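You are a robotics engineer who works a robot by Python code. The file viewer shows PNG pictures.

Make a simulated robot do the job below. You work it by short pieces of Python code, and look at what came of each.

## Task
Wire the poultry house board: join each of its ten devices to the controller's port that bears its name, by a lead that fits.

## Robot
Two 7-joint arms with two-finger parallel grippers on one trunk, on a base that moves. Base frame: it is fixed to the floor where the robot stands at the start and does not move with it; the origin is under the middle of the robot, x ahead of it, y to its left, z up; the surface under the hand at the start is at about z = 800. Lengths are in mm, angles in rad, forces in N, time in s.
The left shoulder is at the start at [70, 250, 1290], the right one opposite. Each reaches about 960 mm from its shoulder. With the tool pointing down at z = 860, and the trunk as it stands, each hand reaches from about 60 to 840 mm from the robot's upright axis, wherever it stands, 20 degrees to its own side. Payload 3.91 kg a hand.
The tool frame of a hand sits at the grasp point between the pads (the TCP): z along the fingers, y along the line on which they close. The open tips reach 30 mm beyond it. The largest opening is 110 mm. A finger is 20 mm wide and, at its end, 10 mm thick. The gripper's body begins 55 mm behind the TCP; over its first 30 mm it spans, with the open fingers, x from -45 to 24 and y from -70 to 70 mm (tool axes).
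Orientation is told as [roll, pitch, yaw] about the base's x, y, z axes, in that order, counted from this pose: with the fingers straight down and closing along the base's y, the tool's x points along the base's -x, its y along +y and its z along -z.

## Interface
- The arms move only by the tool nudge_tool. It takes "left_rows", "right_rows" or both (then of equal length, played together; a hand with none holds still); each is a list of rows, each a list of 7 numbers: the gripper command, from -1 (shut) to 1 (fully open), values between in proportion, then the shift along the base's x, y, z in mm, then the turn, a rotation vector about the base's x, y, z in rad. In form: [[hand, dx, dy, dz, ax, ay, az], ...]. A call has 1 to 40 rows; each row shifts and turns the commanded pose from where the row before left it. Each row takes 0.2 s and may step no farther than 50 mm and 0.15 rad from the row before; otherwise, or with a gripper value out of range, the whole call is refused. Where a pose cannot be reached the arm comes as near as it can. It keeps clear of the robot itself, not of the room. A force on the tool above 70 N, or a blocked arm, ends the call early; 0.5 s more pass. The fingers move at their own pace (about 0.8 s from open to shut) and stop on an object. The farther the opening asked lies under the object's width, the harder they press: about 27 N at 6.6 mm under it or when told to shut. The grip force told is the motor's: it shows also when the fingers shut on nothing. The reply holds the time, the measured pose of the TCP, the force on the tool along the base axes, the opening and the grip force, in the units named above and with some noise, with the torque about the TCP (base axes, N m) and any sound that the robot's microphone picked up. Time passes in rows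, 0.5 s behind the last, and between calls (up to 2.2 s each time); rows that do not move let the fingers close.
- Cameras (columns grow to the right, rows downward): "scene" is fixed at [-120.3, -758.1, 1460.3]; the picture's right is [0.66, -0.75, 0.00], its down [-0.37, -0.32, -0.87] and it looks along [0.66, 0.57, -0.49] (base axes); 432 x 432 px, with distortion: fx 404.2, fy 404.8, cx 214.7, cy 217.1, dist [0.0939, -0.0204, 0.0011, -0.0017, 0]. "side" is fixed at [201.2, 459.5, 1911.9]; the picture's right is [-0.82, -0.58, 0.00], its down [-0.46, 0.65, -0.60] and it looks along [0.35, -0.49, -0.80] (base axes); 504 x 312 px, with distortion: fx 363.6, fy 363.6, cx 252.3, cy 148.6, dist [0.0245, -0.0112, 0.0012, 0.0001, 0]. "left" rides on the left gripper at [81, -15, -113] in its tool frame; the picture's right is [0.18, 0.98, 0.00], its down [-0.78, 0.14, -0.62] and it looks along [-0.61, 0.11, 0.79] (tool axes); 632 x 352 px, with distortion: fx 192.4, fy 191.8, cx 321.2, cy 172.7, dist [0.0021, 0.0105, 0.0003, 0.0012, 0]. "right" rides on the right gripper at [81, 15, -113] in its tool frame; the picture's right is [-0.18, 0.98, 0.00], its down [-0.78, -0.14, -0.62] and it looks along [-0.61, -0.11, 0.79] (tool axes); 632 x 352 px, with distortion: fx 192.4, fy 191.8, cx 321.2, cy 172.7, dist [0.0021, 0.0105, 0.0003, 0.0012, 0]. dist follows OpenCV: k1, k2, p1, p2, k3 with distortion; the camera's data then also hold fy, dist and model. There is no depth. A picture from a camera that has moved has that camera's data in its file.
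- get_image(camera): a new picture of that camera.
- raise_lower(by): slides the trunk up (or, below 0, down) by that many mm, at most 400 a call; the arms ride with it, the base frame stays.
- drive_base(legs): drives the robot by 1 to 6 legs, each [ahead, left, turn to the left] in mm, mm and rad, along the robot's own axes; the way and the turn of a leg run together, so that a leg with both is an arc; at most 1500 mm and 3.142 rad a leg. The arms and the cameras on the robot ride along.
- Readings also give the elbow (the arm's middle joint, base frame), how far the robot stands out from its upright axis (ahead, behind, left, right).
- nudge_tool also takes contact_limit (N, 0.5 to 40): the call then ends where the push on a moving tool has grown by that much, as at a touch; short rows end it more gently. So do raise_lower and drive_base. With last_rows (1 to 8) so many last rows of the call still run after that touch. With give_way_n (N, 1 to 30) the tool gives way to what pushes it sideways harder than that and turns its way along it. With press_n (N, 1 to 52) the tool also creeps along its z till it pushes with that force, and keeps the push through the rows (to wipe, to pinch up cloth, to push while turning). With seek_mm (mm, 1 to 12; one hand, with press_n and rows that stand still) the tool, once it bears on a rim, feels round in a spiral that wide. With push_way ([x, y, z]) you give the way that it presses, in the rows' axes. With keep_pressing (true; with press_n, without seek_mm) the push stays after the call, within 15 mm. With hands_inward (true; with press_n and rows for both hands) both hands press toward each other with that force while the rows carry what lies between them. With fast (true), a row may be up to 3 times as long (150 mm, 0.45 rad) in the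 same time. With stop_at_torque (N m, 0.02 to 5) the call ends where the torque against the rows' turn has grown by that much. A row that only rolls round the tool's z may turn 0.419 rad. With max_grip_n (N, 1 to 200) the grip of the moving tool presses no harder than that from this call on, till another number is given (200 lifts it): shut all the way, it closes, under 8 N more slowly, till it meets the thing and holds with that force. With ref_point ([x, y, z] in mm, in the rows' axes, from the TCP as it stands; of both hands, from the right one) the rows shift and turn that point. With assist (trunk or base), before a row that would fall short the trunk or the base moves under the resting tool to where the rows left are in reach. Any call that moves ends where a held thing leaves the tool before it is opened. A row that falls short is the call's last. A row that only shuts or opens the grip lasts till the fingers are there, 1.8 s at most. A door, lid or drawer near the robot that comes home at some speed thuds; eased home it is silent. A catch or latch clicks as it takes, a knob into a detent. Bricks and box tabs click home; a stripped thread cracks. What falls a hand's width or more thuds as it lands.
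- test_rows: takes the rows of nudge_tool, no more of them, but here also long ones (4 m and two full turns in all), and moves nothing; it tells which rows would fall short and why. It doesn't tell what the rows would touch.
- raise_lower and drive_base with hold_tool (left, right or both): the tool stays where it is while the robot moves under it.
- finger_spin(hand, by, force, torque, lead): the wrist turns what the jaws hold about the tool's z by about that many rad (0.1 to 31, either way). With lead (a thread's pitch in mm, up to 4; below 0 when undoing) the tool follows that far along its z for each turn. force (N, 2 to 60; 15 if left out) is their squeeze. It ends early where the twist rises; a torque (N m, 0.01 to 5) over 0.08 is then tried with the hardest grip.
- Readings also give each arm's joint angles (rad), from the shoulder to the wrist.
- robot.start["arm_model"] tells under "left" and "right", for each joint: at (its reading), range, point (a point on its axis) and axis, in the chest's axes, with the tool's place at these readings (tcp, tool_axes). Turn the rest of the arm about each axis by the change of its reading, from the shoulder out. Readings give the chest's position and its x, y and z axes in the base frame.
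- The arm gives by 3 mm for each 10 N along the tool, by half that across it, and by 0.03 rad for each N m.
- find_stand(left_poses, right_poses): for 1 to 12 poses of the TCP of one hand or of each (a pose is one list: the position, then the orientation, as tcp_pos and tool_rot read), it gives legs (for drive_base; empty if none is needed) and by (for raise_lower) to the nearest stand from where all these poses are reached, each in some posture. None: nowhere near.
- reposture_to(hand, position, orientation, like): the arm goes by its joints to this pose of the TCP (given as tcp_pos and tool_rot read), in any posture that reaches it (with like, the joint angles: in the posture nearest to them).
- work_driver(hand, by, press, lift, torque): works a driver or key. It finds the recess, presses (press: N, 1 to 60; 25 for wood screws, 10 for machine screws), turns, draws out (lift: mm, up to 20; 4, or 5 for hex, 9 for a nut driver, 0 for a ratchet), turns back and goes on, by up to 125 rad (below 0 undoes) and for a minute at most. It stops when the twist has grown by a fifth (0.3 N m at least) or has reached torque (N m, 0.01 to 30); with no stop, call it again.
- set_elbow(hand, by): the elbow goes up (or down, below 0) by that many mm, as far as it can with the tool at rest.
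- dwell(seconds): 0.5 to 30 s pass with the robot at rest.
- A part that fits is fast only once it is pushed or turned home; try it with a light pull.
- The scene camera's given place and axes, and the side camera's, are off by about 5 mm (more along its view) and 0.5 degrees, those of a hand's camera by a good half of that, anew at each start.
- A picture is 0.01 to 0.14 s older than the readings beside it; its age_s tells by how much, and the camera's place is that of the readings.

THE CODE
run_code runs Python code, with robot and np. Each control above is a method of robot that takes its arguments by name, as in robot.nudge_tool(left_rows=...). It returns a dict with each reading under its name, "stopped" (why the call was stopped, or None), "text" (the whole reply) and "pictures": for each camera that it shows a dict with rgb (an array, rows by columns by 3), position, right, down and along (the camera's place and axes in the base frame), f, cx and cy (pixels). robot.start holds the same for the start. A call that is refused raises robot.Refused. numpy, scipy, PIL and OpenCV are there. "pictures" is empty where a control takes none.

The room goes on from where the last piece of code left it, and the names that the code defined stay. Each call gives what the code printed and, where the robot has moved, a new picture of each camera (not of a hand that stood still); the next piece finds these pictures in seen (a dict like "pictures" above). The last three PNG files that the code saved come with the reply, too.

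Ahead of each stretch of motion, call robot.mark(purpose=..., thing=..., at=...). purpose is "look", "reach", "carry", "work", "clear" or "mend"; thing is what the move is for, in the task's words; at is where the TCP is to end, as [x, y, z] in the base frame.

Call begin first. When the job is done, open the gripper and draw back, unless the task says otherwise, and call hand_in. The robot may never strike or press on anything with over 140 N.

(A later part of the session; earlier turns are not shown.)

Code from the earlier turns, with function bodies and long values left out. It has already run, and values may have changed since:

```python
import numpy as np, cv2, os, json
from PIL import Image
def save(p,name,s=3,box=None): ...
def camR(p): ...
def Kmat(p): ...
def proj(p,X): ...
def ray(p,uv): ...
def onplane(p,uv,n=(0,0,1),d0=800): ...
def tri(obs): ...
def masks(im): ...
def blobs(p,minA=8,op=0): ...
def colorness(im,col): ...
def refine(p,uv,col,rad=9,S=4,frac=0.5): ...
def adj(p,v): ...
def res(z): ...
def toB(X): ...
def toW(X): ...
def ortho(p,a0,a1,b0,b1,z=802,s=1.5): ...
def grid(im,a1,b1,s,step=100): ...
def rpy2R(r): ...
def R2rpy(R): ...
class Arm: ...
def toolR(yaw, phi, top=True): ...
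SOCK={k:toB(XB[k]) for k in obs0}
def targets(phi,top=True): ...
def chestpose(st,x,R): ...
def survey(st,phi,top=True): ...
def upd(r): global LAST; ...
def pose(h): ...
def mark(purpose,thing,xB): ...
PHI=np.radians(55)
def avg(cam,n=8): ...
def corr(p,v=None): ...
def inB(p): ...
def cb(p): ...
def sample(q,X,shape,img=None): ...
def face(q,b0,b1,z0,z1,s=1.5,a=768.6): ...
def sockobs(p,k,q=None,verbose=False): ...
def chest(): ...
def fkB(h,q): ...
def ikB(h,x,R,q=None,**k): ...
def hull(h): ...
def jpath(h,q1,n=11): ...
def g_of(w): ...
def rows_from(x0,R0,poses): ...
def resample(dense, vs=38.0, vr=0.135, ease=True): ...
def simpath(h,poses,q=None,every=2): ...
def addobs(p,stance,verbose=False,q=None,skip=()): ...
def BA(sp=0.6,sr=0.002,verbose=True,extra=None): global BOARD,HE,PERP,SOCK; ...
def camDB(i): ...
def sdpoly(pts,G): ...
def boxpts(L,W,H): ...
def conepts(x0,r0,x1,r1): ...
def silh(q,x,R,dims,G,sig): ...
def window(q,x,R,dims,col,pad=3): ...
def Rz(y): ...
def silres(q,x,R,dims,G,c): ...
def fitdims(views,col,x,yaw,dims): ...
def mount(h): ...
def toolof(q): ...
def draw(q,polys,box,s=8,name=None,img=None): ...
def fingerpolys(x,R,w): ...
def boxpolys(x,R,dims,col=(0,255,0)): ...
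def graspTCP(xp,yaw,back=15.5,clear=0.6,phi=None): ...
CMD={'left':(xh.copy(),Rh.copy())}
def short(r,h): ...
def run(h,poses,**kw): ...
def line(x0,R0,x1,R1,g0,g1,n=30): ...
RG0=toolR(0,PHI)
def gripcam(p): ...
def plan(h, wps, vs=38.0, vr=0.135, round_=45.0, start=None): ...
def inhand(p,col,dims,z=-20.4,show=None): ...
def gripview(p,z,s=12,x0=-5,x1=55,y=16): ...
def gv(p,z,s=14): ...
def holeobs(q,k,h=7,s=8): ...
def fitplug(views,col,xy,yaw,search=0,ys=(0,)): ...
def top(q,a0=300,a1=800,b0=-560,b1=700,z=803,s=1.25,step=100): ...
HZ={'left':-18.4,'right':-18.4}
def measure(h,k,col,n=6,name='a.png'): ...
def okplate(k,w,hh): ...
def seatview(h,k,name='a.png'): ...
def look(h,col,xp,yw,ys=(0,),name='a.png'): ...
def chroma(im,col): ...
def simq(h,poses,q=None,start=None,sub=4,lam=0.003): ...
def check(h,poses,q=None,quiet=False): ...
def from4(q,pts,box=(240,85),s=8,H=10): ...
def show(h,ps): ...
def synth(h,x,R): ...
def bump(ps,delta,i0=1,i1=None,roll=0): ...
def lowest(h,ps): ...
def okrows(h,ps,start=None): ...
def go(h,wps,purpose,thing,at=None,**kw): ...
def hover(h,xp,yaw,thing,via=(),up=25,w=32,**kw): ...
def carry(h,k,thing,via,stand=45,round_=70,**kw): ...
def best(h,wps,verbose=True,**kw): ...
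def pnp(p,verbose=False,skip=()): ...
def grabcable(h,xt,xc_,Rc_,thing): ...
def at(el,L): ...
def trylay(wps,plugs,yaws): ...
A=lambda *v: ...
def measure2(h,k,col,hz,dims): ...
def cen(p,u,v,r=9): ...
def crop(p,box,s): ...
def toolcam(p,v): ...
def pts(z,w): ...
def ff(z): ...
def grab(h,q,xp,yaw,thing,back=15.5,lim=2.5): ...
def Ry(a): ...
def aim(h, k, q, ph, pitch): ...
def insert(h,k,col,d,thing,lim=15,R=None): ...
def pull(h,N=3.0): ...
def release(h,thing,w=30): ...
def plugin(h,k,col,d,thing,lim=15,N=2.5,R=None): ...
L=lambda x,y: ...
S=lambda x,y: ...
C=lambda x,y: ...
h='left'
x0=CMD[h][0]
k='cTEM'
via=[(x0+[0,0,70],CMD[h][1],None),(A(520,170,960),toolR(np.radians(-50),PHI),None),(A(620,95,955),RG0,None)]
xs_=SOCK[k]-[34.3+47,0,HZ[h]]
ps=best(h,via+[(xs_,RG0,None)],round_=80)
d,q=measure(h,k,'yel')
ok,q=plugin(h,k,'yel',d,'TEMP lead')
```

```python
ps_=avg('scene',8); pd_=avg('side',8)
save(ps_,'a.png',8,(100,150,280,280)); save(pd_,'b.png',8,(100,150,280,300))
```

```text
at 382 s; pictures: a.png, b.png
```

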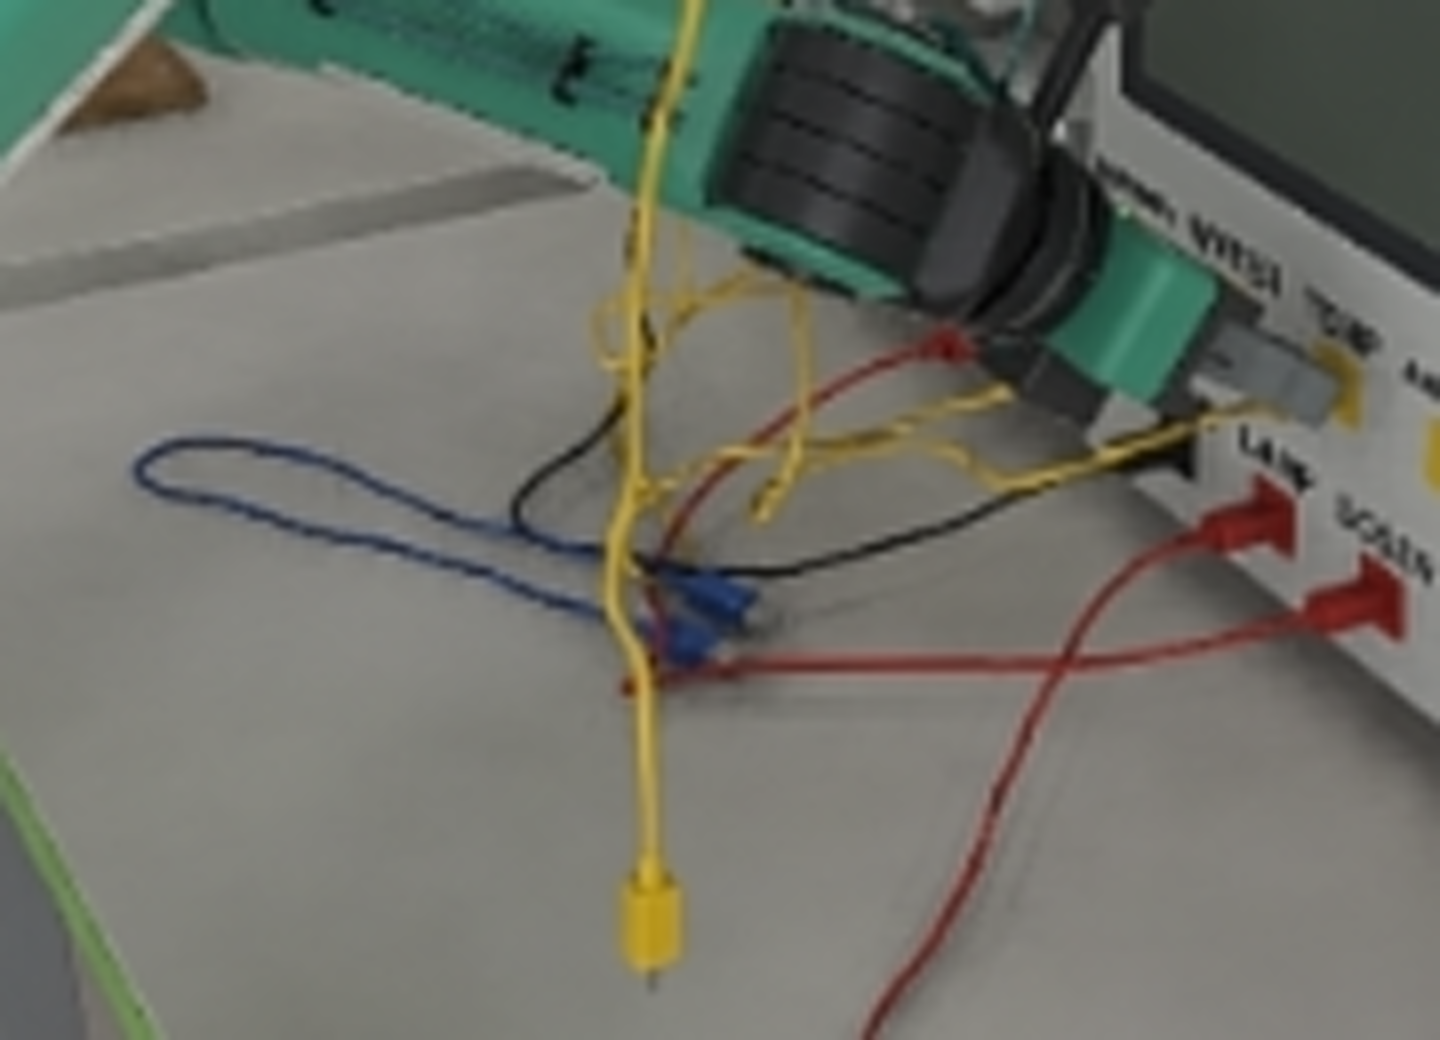

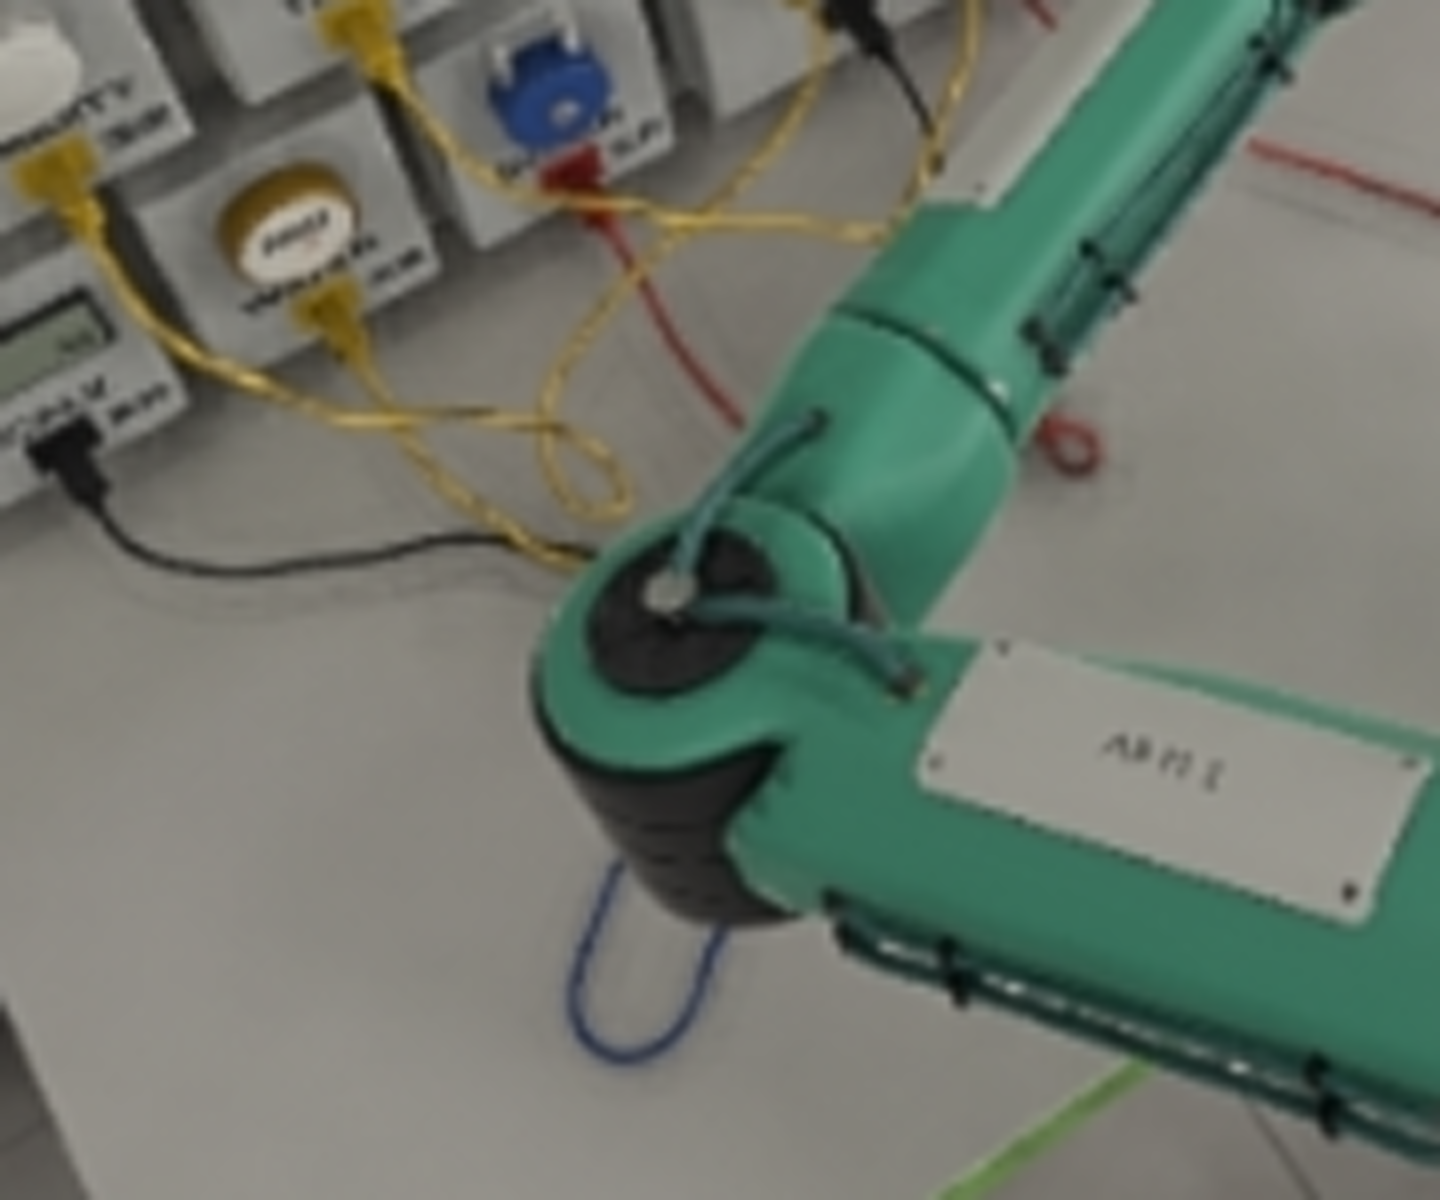

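```python
h='left'; release(h,'TEMP lead'); x0,R0=CMD[h]
r=go(h,[(x0+[-58,0,42],R0,None),(A(600,190,1000),toolR(np.radians(-8),np.radians(48)),None),(A(520,310,950),toolR(np.radians(-30),np.radians(35)),None)],'clear','TEMP lead',round_=70)
p=avg(h,8); qL1=pnp(p,True); save(p,'a.png',3.5,(120,0,560,220))
im=top(qL1,480,780,120,480,s=3.5,step=50); Image.fromarray(np.array(im)).save('b.png')
```

```text
t 382.9 stop None | tcp [730.9  92.2 953.2] F [-0.6 -0.5  0.5] w 30.0 gf 0.0 q [ 1.23  0.6  -1.48  1.73  0.34 -1.18 -1.78] elb [ 398.  415. 1093.]
pitch 0 cost 2.17
rows 11 min margin 0.21 max err 0.0 max dq 0.21 elbow z min 1095 end q [ 1.28  1.43 -1.55  2.18  1.18 -0.79 -2.79] elbow [ 154.  605. 1182.] | every row is in reach
t 385.6 stop None | tcp [517.9 309.5 948.8] F [ 1.1 -0.3  0.8] w 30.0 gf 0.1 q [ 1.26  1.43 -1.53  2.18  1.18 -0.79 -2.8 ] elb [ 148.  604. 1180.]
pnp [] [] [ 0.382 -0.262  0.931 -0.    -0.    -0.   ]  cam-reading [ 0.9 -0.5 -0.5]
at 386 s; pictures: scene, left, side, a.png, b.png
```

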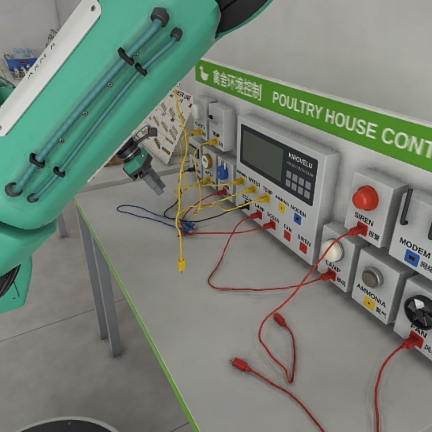

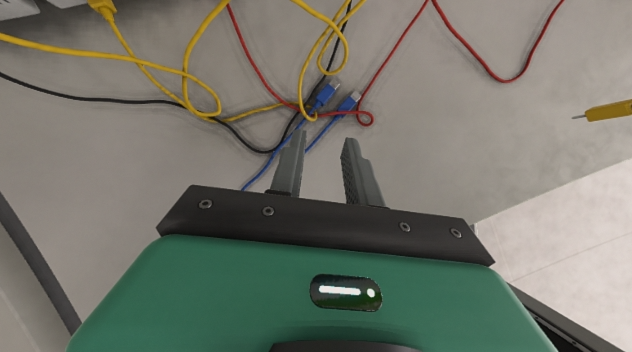

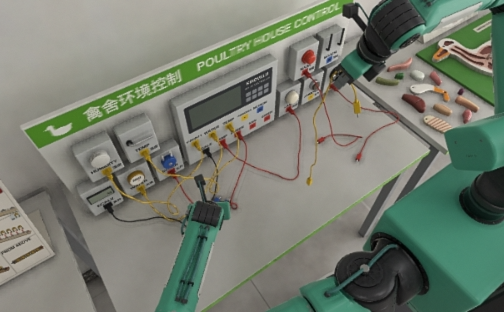

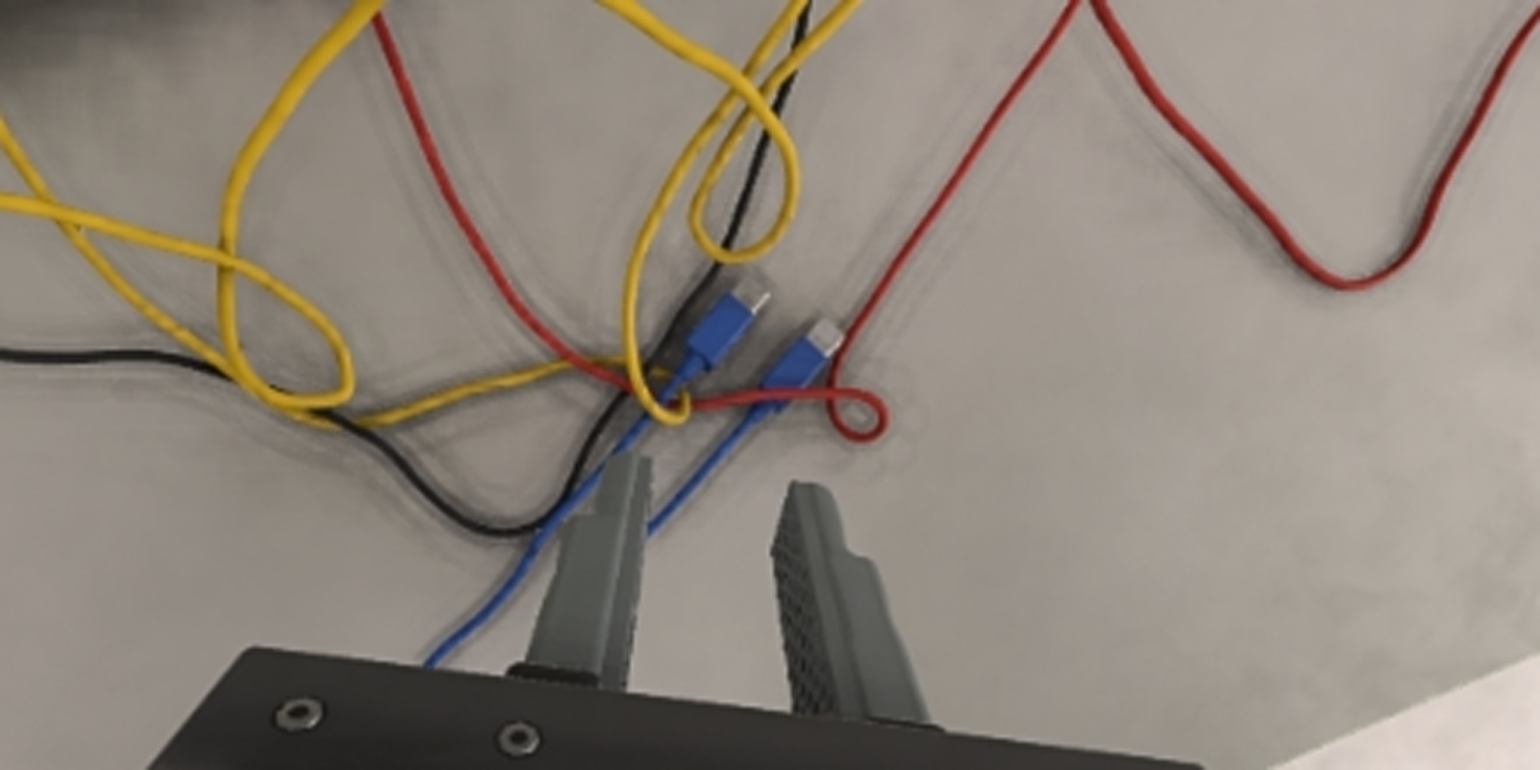

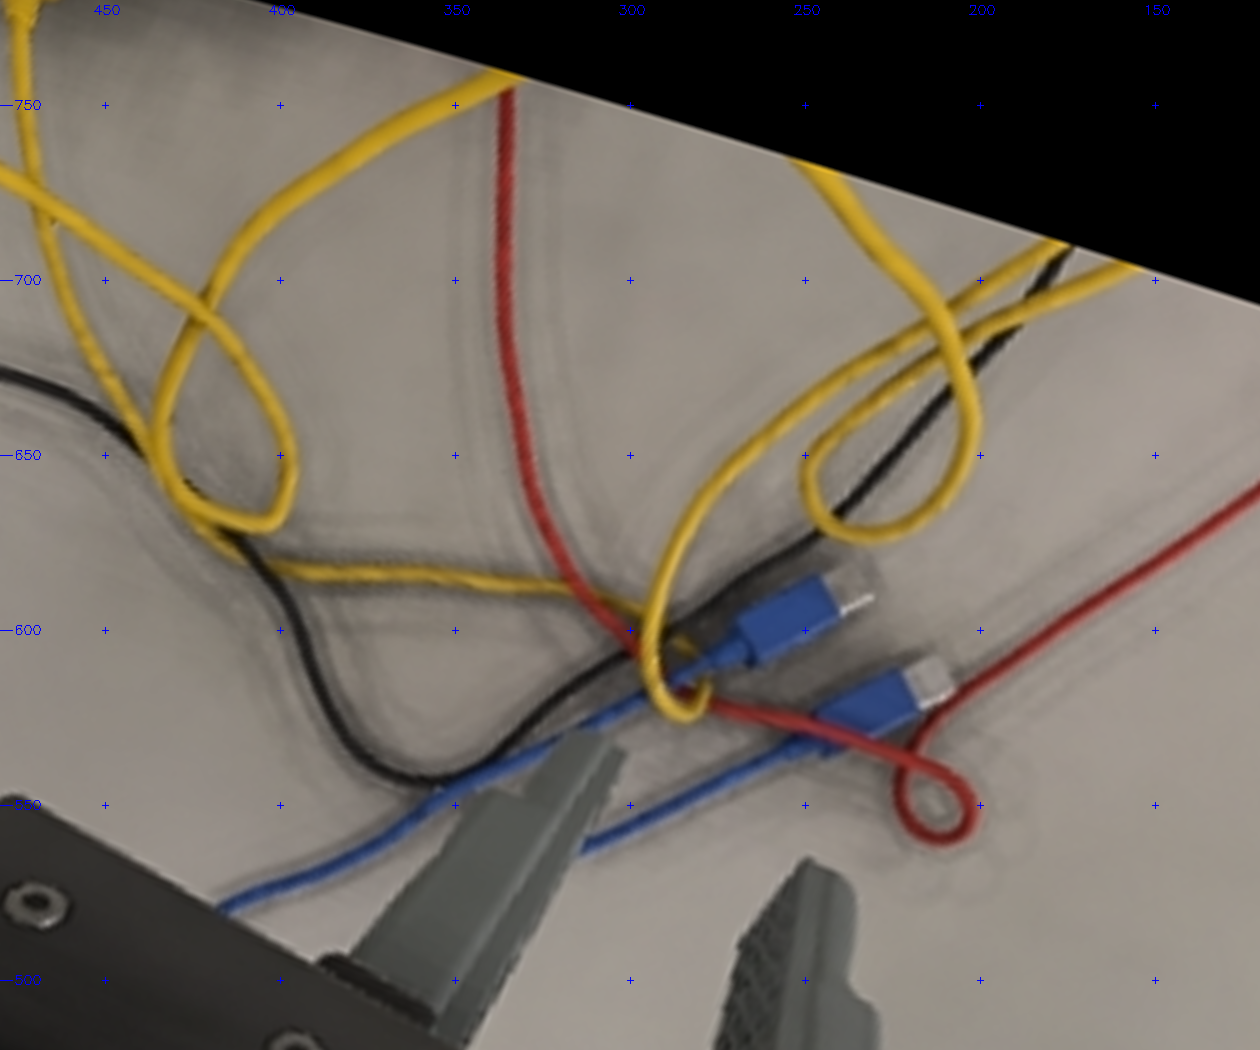

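```python
p=avg('left',24); save(p,'a.png',14,(280,65,380,140))
ps_=avg('scene',16); save(ps_,'b.png',20,(155,190,220,240))
```

```text
at 386 s; pictures: a.png, b.png
```

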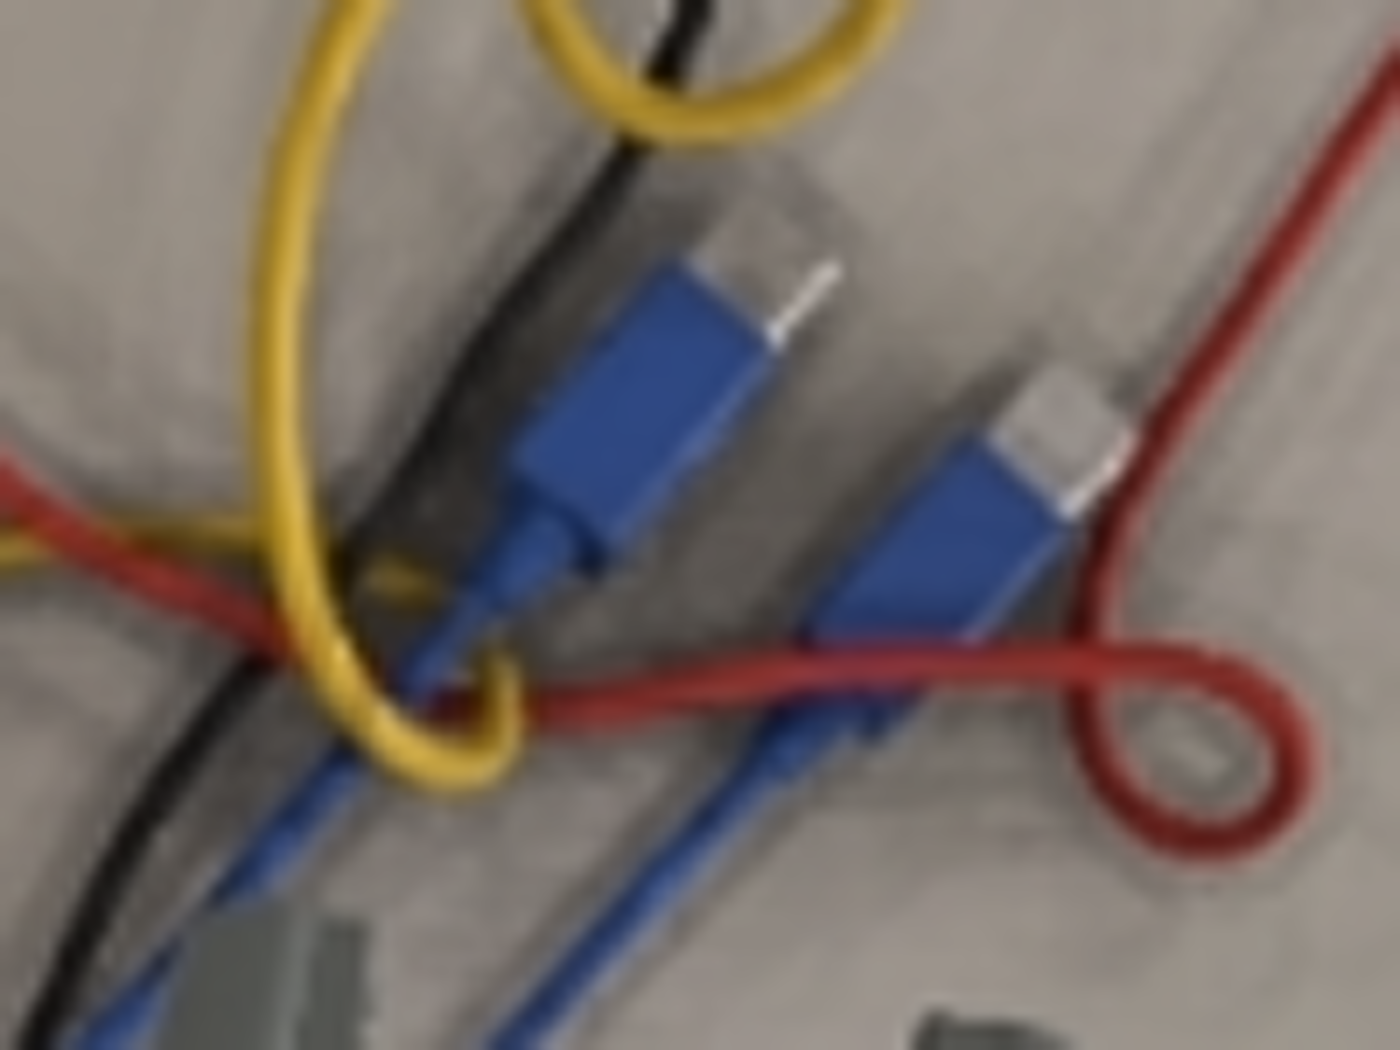

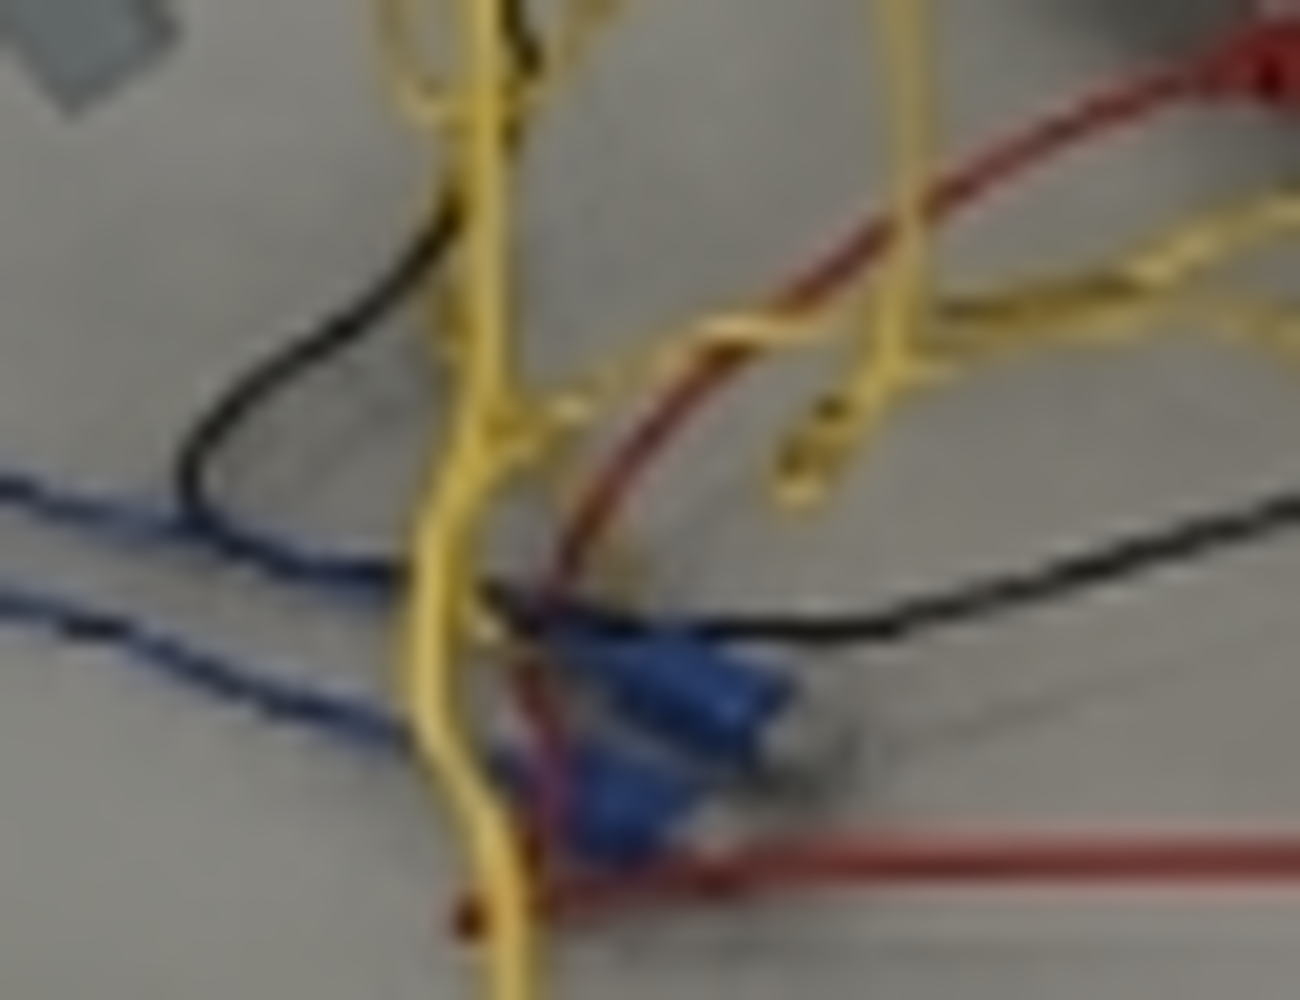

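```python
pr=avg('right',6); save(pr,'a.png',2.5,(0,0,632,352))
ps_=avg('scene',8); pd_=avg('side',8); qs=cb(ps_); qd=cb(pd_)
i1=np.array(top(qs,320,790,-600,320,s=1.5,step=50)); i2=np.array(top(qd,320,790,-600,320,s=1.5,step=50))
Image.fromarray(np.vstack([i1,i2])).save('b.png'); save(pd_,'c.png',7,(280,50,420,200))
```

```text
at 386 s; pictures: a.png, b.png, c.png
```

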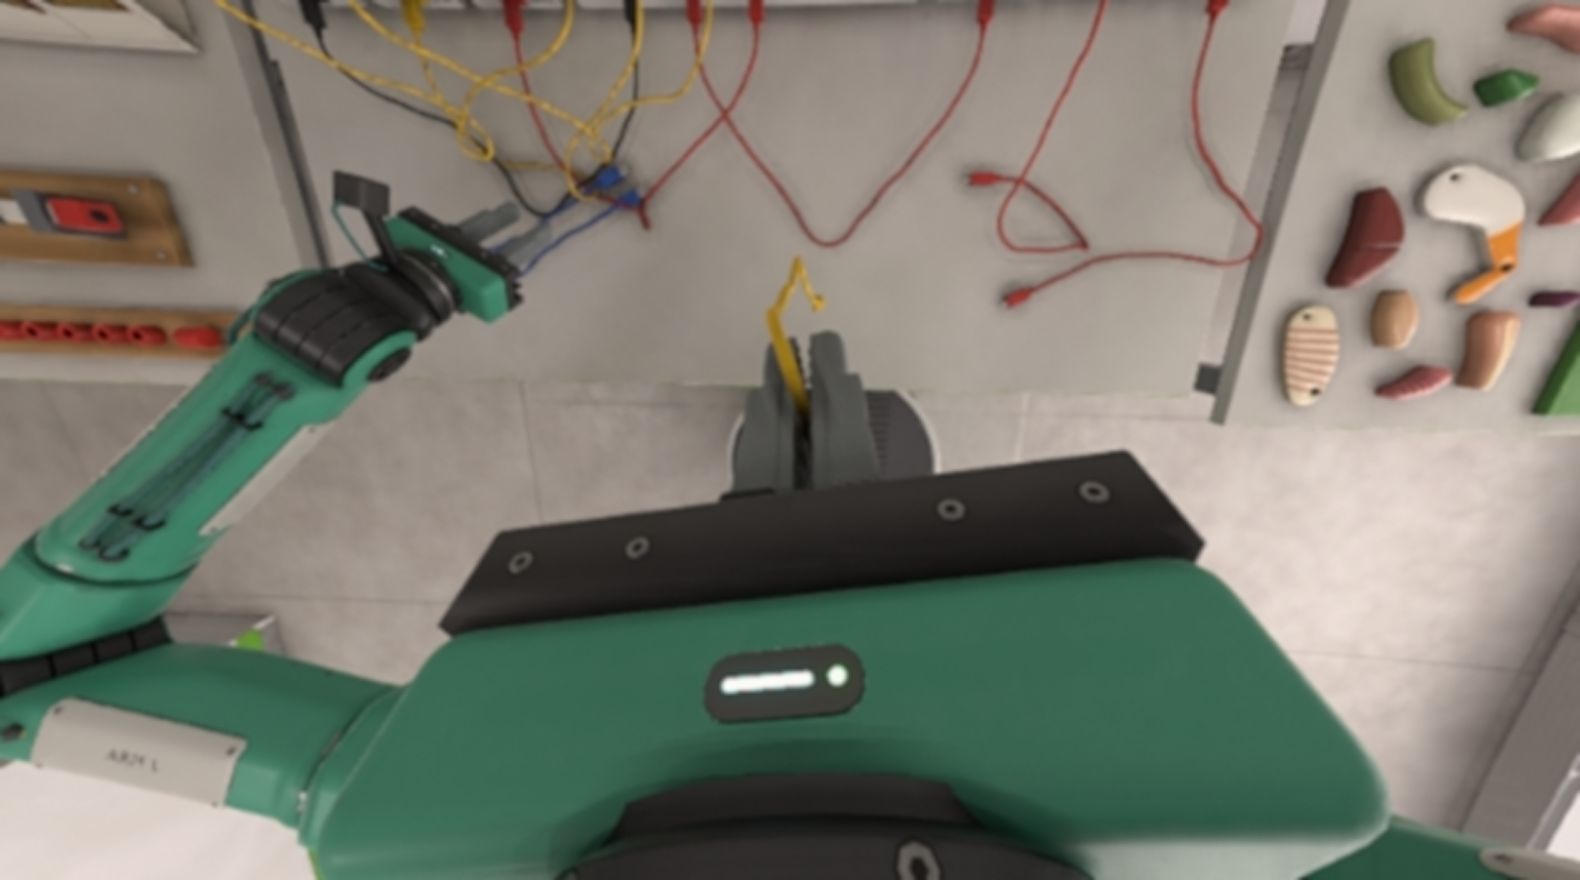

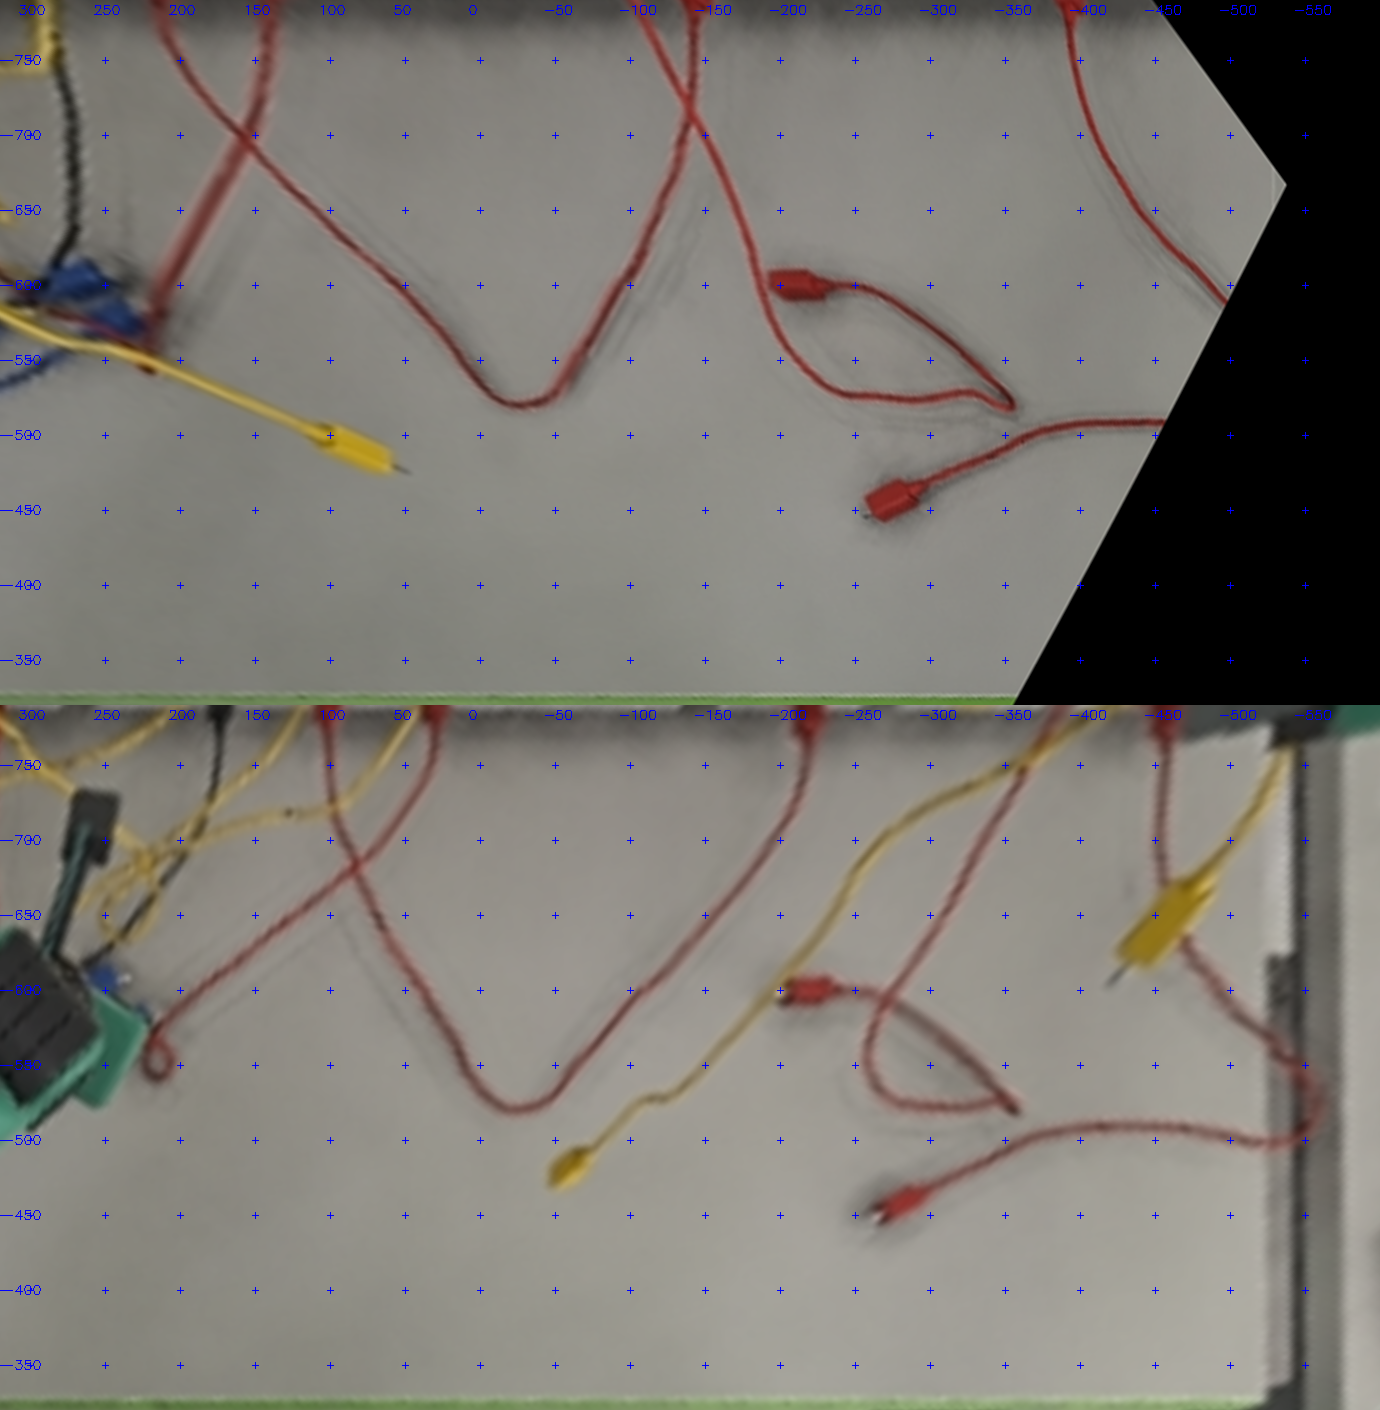

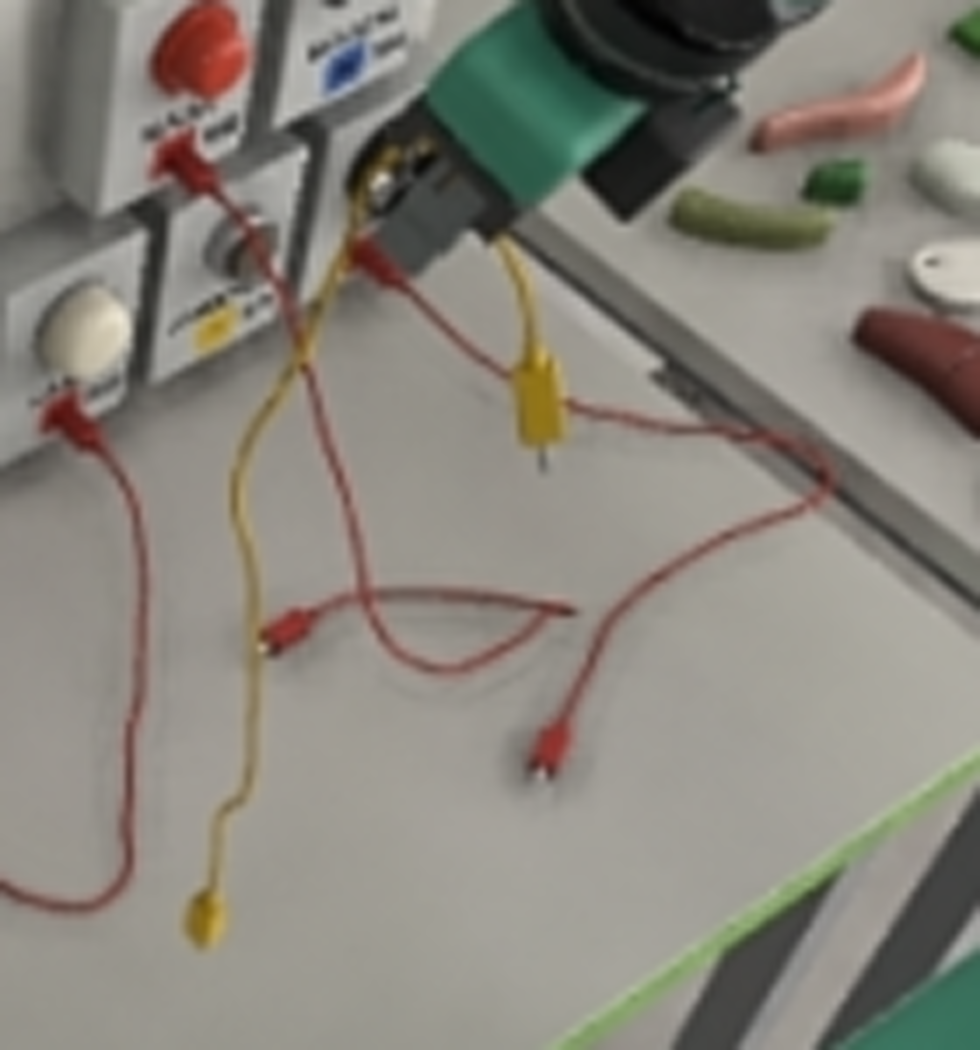

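```python
def ontab(q,a,b,z=803): return q,proj(q,np.array([[a,b,z]]))[0]
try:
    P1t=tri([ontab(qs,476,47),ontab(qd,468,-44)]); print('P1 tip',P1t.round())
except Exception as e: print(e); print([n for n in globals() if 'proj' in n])
print(qs['position'].round(),qd['position'].round())
h='right'; x0,R0=CMD[h]; print(x0)
wps=[(A(425,205,1335),toolR(np.radians(35),np.radians(24)),None),(A(425,205,1300),None,None),(A(400,-140,935),toolR(np.radians(12),np.radians(12)),None),(A(395,-190,850),toolR(np.radians(10),np.radians(10)),None)]
ps=plan(h,wps,vs=30,round_=30); check(h,ps); show(h,ps)
```

```text
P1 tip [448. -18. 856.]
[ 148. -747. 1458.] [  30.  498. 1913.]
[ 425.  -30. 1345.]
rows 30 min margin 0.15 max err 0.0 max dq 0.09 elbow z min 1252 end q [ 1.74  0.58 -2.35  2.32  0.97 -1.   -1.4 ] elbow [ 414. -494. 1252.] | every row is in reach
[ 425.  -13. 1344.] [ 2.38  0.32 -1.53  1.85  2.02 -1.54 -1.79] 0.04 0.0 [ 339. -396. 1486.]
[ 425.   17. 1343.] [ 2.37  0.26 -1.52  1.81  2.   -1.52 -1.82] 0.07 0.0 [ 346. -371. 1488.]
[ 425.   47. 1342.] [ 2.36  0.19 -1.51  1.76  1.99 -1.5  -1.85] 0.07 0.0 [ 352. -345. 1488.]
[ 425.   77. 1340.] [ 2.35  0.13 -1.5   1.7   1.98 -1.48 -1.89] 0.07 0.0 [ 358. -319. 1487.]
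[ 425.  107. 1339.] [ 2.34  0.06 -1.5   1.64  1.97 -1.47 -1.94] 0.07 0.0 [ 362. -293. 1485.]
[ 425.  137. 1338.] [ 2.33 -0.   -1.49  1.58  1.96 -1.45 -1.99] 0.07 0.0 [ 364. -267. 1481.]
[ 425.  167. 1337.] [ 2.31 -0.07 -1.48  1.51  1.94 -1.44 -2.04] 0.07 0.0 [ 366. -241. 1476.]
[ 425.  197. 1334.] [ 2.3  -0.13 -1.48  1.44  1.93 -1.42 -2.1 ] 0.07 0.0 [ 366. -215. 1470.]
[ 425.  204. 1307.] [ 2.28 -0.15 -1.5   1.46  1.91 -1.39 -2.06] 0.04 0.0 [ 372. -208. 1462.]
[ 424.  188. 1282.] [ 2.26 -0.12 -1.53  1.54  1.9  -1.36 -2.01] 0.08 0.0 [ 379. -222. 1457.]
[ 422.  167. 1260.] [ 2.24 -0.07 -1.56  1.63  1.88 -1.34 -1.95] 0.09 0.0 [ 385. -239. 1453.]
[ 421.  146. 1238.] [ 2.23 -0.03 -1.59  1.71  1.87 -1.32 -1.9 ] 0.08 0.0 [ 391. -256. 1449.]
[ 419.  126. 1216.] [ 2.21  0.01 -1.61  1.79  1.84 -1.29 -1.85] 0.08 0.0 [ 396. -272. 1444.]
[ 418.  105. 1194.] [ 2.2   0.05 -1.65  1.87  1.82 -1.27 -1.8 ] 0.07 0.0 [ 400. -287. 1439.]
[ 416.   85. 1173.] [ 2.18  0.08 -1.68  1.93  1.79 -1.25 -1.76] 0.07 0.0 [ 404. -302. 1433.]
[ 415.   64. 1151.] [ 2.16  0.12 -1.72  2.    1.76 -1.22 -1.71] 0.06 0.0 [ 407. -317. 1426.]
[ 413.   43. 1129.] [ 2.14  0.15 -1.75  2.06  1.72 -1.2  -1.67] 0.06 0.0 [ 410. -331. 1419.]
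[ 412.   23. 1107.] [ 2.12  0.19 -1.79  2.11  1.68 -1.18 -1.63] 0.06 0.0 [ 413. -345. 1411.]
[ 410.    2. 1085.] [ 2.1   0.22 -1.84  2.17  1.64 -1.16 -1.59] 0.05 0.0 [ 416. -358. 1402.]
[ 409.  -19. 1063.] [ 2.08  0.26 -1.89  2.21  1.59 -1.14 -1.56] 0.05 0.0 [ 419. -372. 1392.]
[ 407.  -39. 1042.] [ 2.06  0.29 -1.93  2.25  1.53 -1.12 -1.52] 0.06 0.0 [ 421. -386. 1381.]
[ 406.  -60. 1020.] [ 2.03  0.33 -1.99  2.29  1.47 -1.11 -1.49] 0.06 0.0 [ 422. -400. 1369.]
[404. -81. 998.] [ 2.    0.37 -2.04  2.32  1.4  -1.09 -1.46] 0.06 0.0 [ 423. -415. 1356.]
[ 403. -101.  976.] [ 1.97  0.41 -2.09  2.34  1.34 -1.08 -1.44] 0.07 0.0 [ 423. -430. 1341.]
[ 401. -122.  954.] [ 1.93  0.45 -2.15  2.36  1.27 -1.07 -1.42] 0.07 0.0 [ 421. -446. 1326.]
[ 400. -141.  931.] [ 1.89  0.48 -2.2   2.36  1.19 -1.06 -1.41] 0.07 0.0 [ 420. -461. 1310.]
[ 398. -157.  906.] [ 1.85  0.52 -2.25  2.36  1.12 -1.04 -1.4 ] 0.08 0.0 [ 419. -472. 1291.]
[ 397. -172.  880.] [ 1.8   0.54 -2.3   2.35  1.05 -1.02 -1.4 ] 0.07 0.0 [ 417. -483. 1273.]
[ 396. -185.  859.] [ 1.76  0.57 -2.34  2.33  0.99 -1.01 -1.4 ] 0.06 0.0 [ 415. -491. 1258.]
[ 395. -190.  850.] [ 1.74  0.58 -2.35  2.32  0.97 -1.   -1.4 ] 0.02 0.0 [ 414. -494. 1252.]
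at 386 s; pictures: scene, side
```

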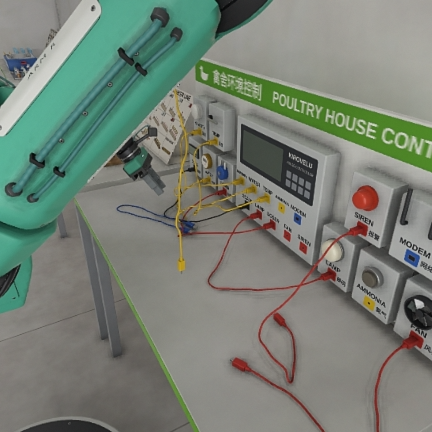

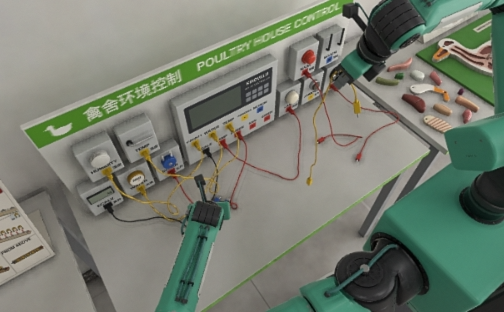

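```python
h='right'
wps=[(A(428,180,1325),toolR(np.radians(25),np.radians(22)),None),(A(428,190,1290),None,None),(A(415,-75,1010),toolR(np.radians(10),np.radians(14)),None)]
ps=plan(h,wps,vs=26,round_=30)
if check(h,ps):
    mark('carry','AMMONIA lead',A(410,-215,835)); r=run(h,ps)
ps_=avg('scene',6); pd_=avg('side',6); qs=cb(ps_); qd=cb(pd_)
i1=np.array(top(qs,320,620,-400,320,s=2,step=50)); i2=np.array(top(qd,320,620,-400,320,s=2,step=50))
Image.fromarray(np.vstack([i1,i2])).save('b.png')
```

```text
rows 26 min margin 0.23 max err 0.0 max dq 0.07 elbow z min 1369 end q [ 2.03  0.34 -2.03  2.28  1.46 -1.1  -1.4 ] elbow [ 420. -407. 1369.] | every row is in reach
t 391.3 stop None | tcp [ 415.1  -77.7 1008.1] F [ 0.1  0.8 -0.2] w 2.8 gf 26.6 q [ 2.04  0.35 -2.03  2.28  1.45 -1.1  -1.4 ] elb [ 415. -412. 1367.]
at 391 s; pictures: scene, right, side, b.png
```

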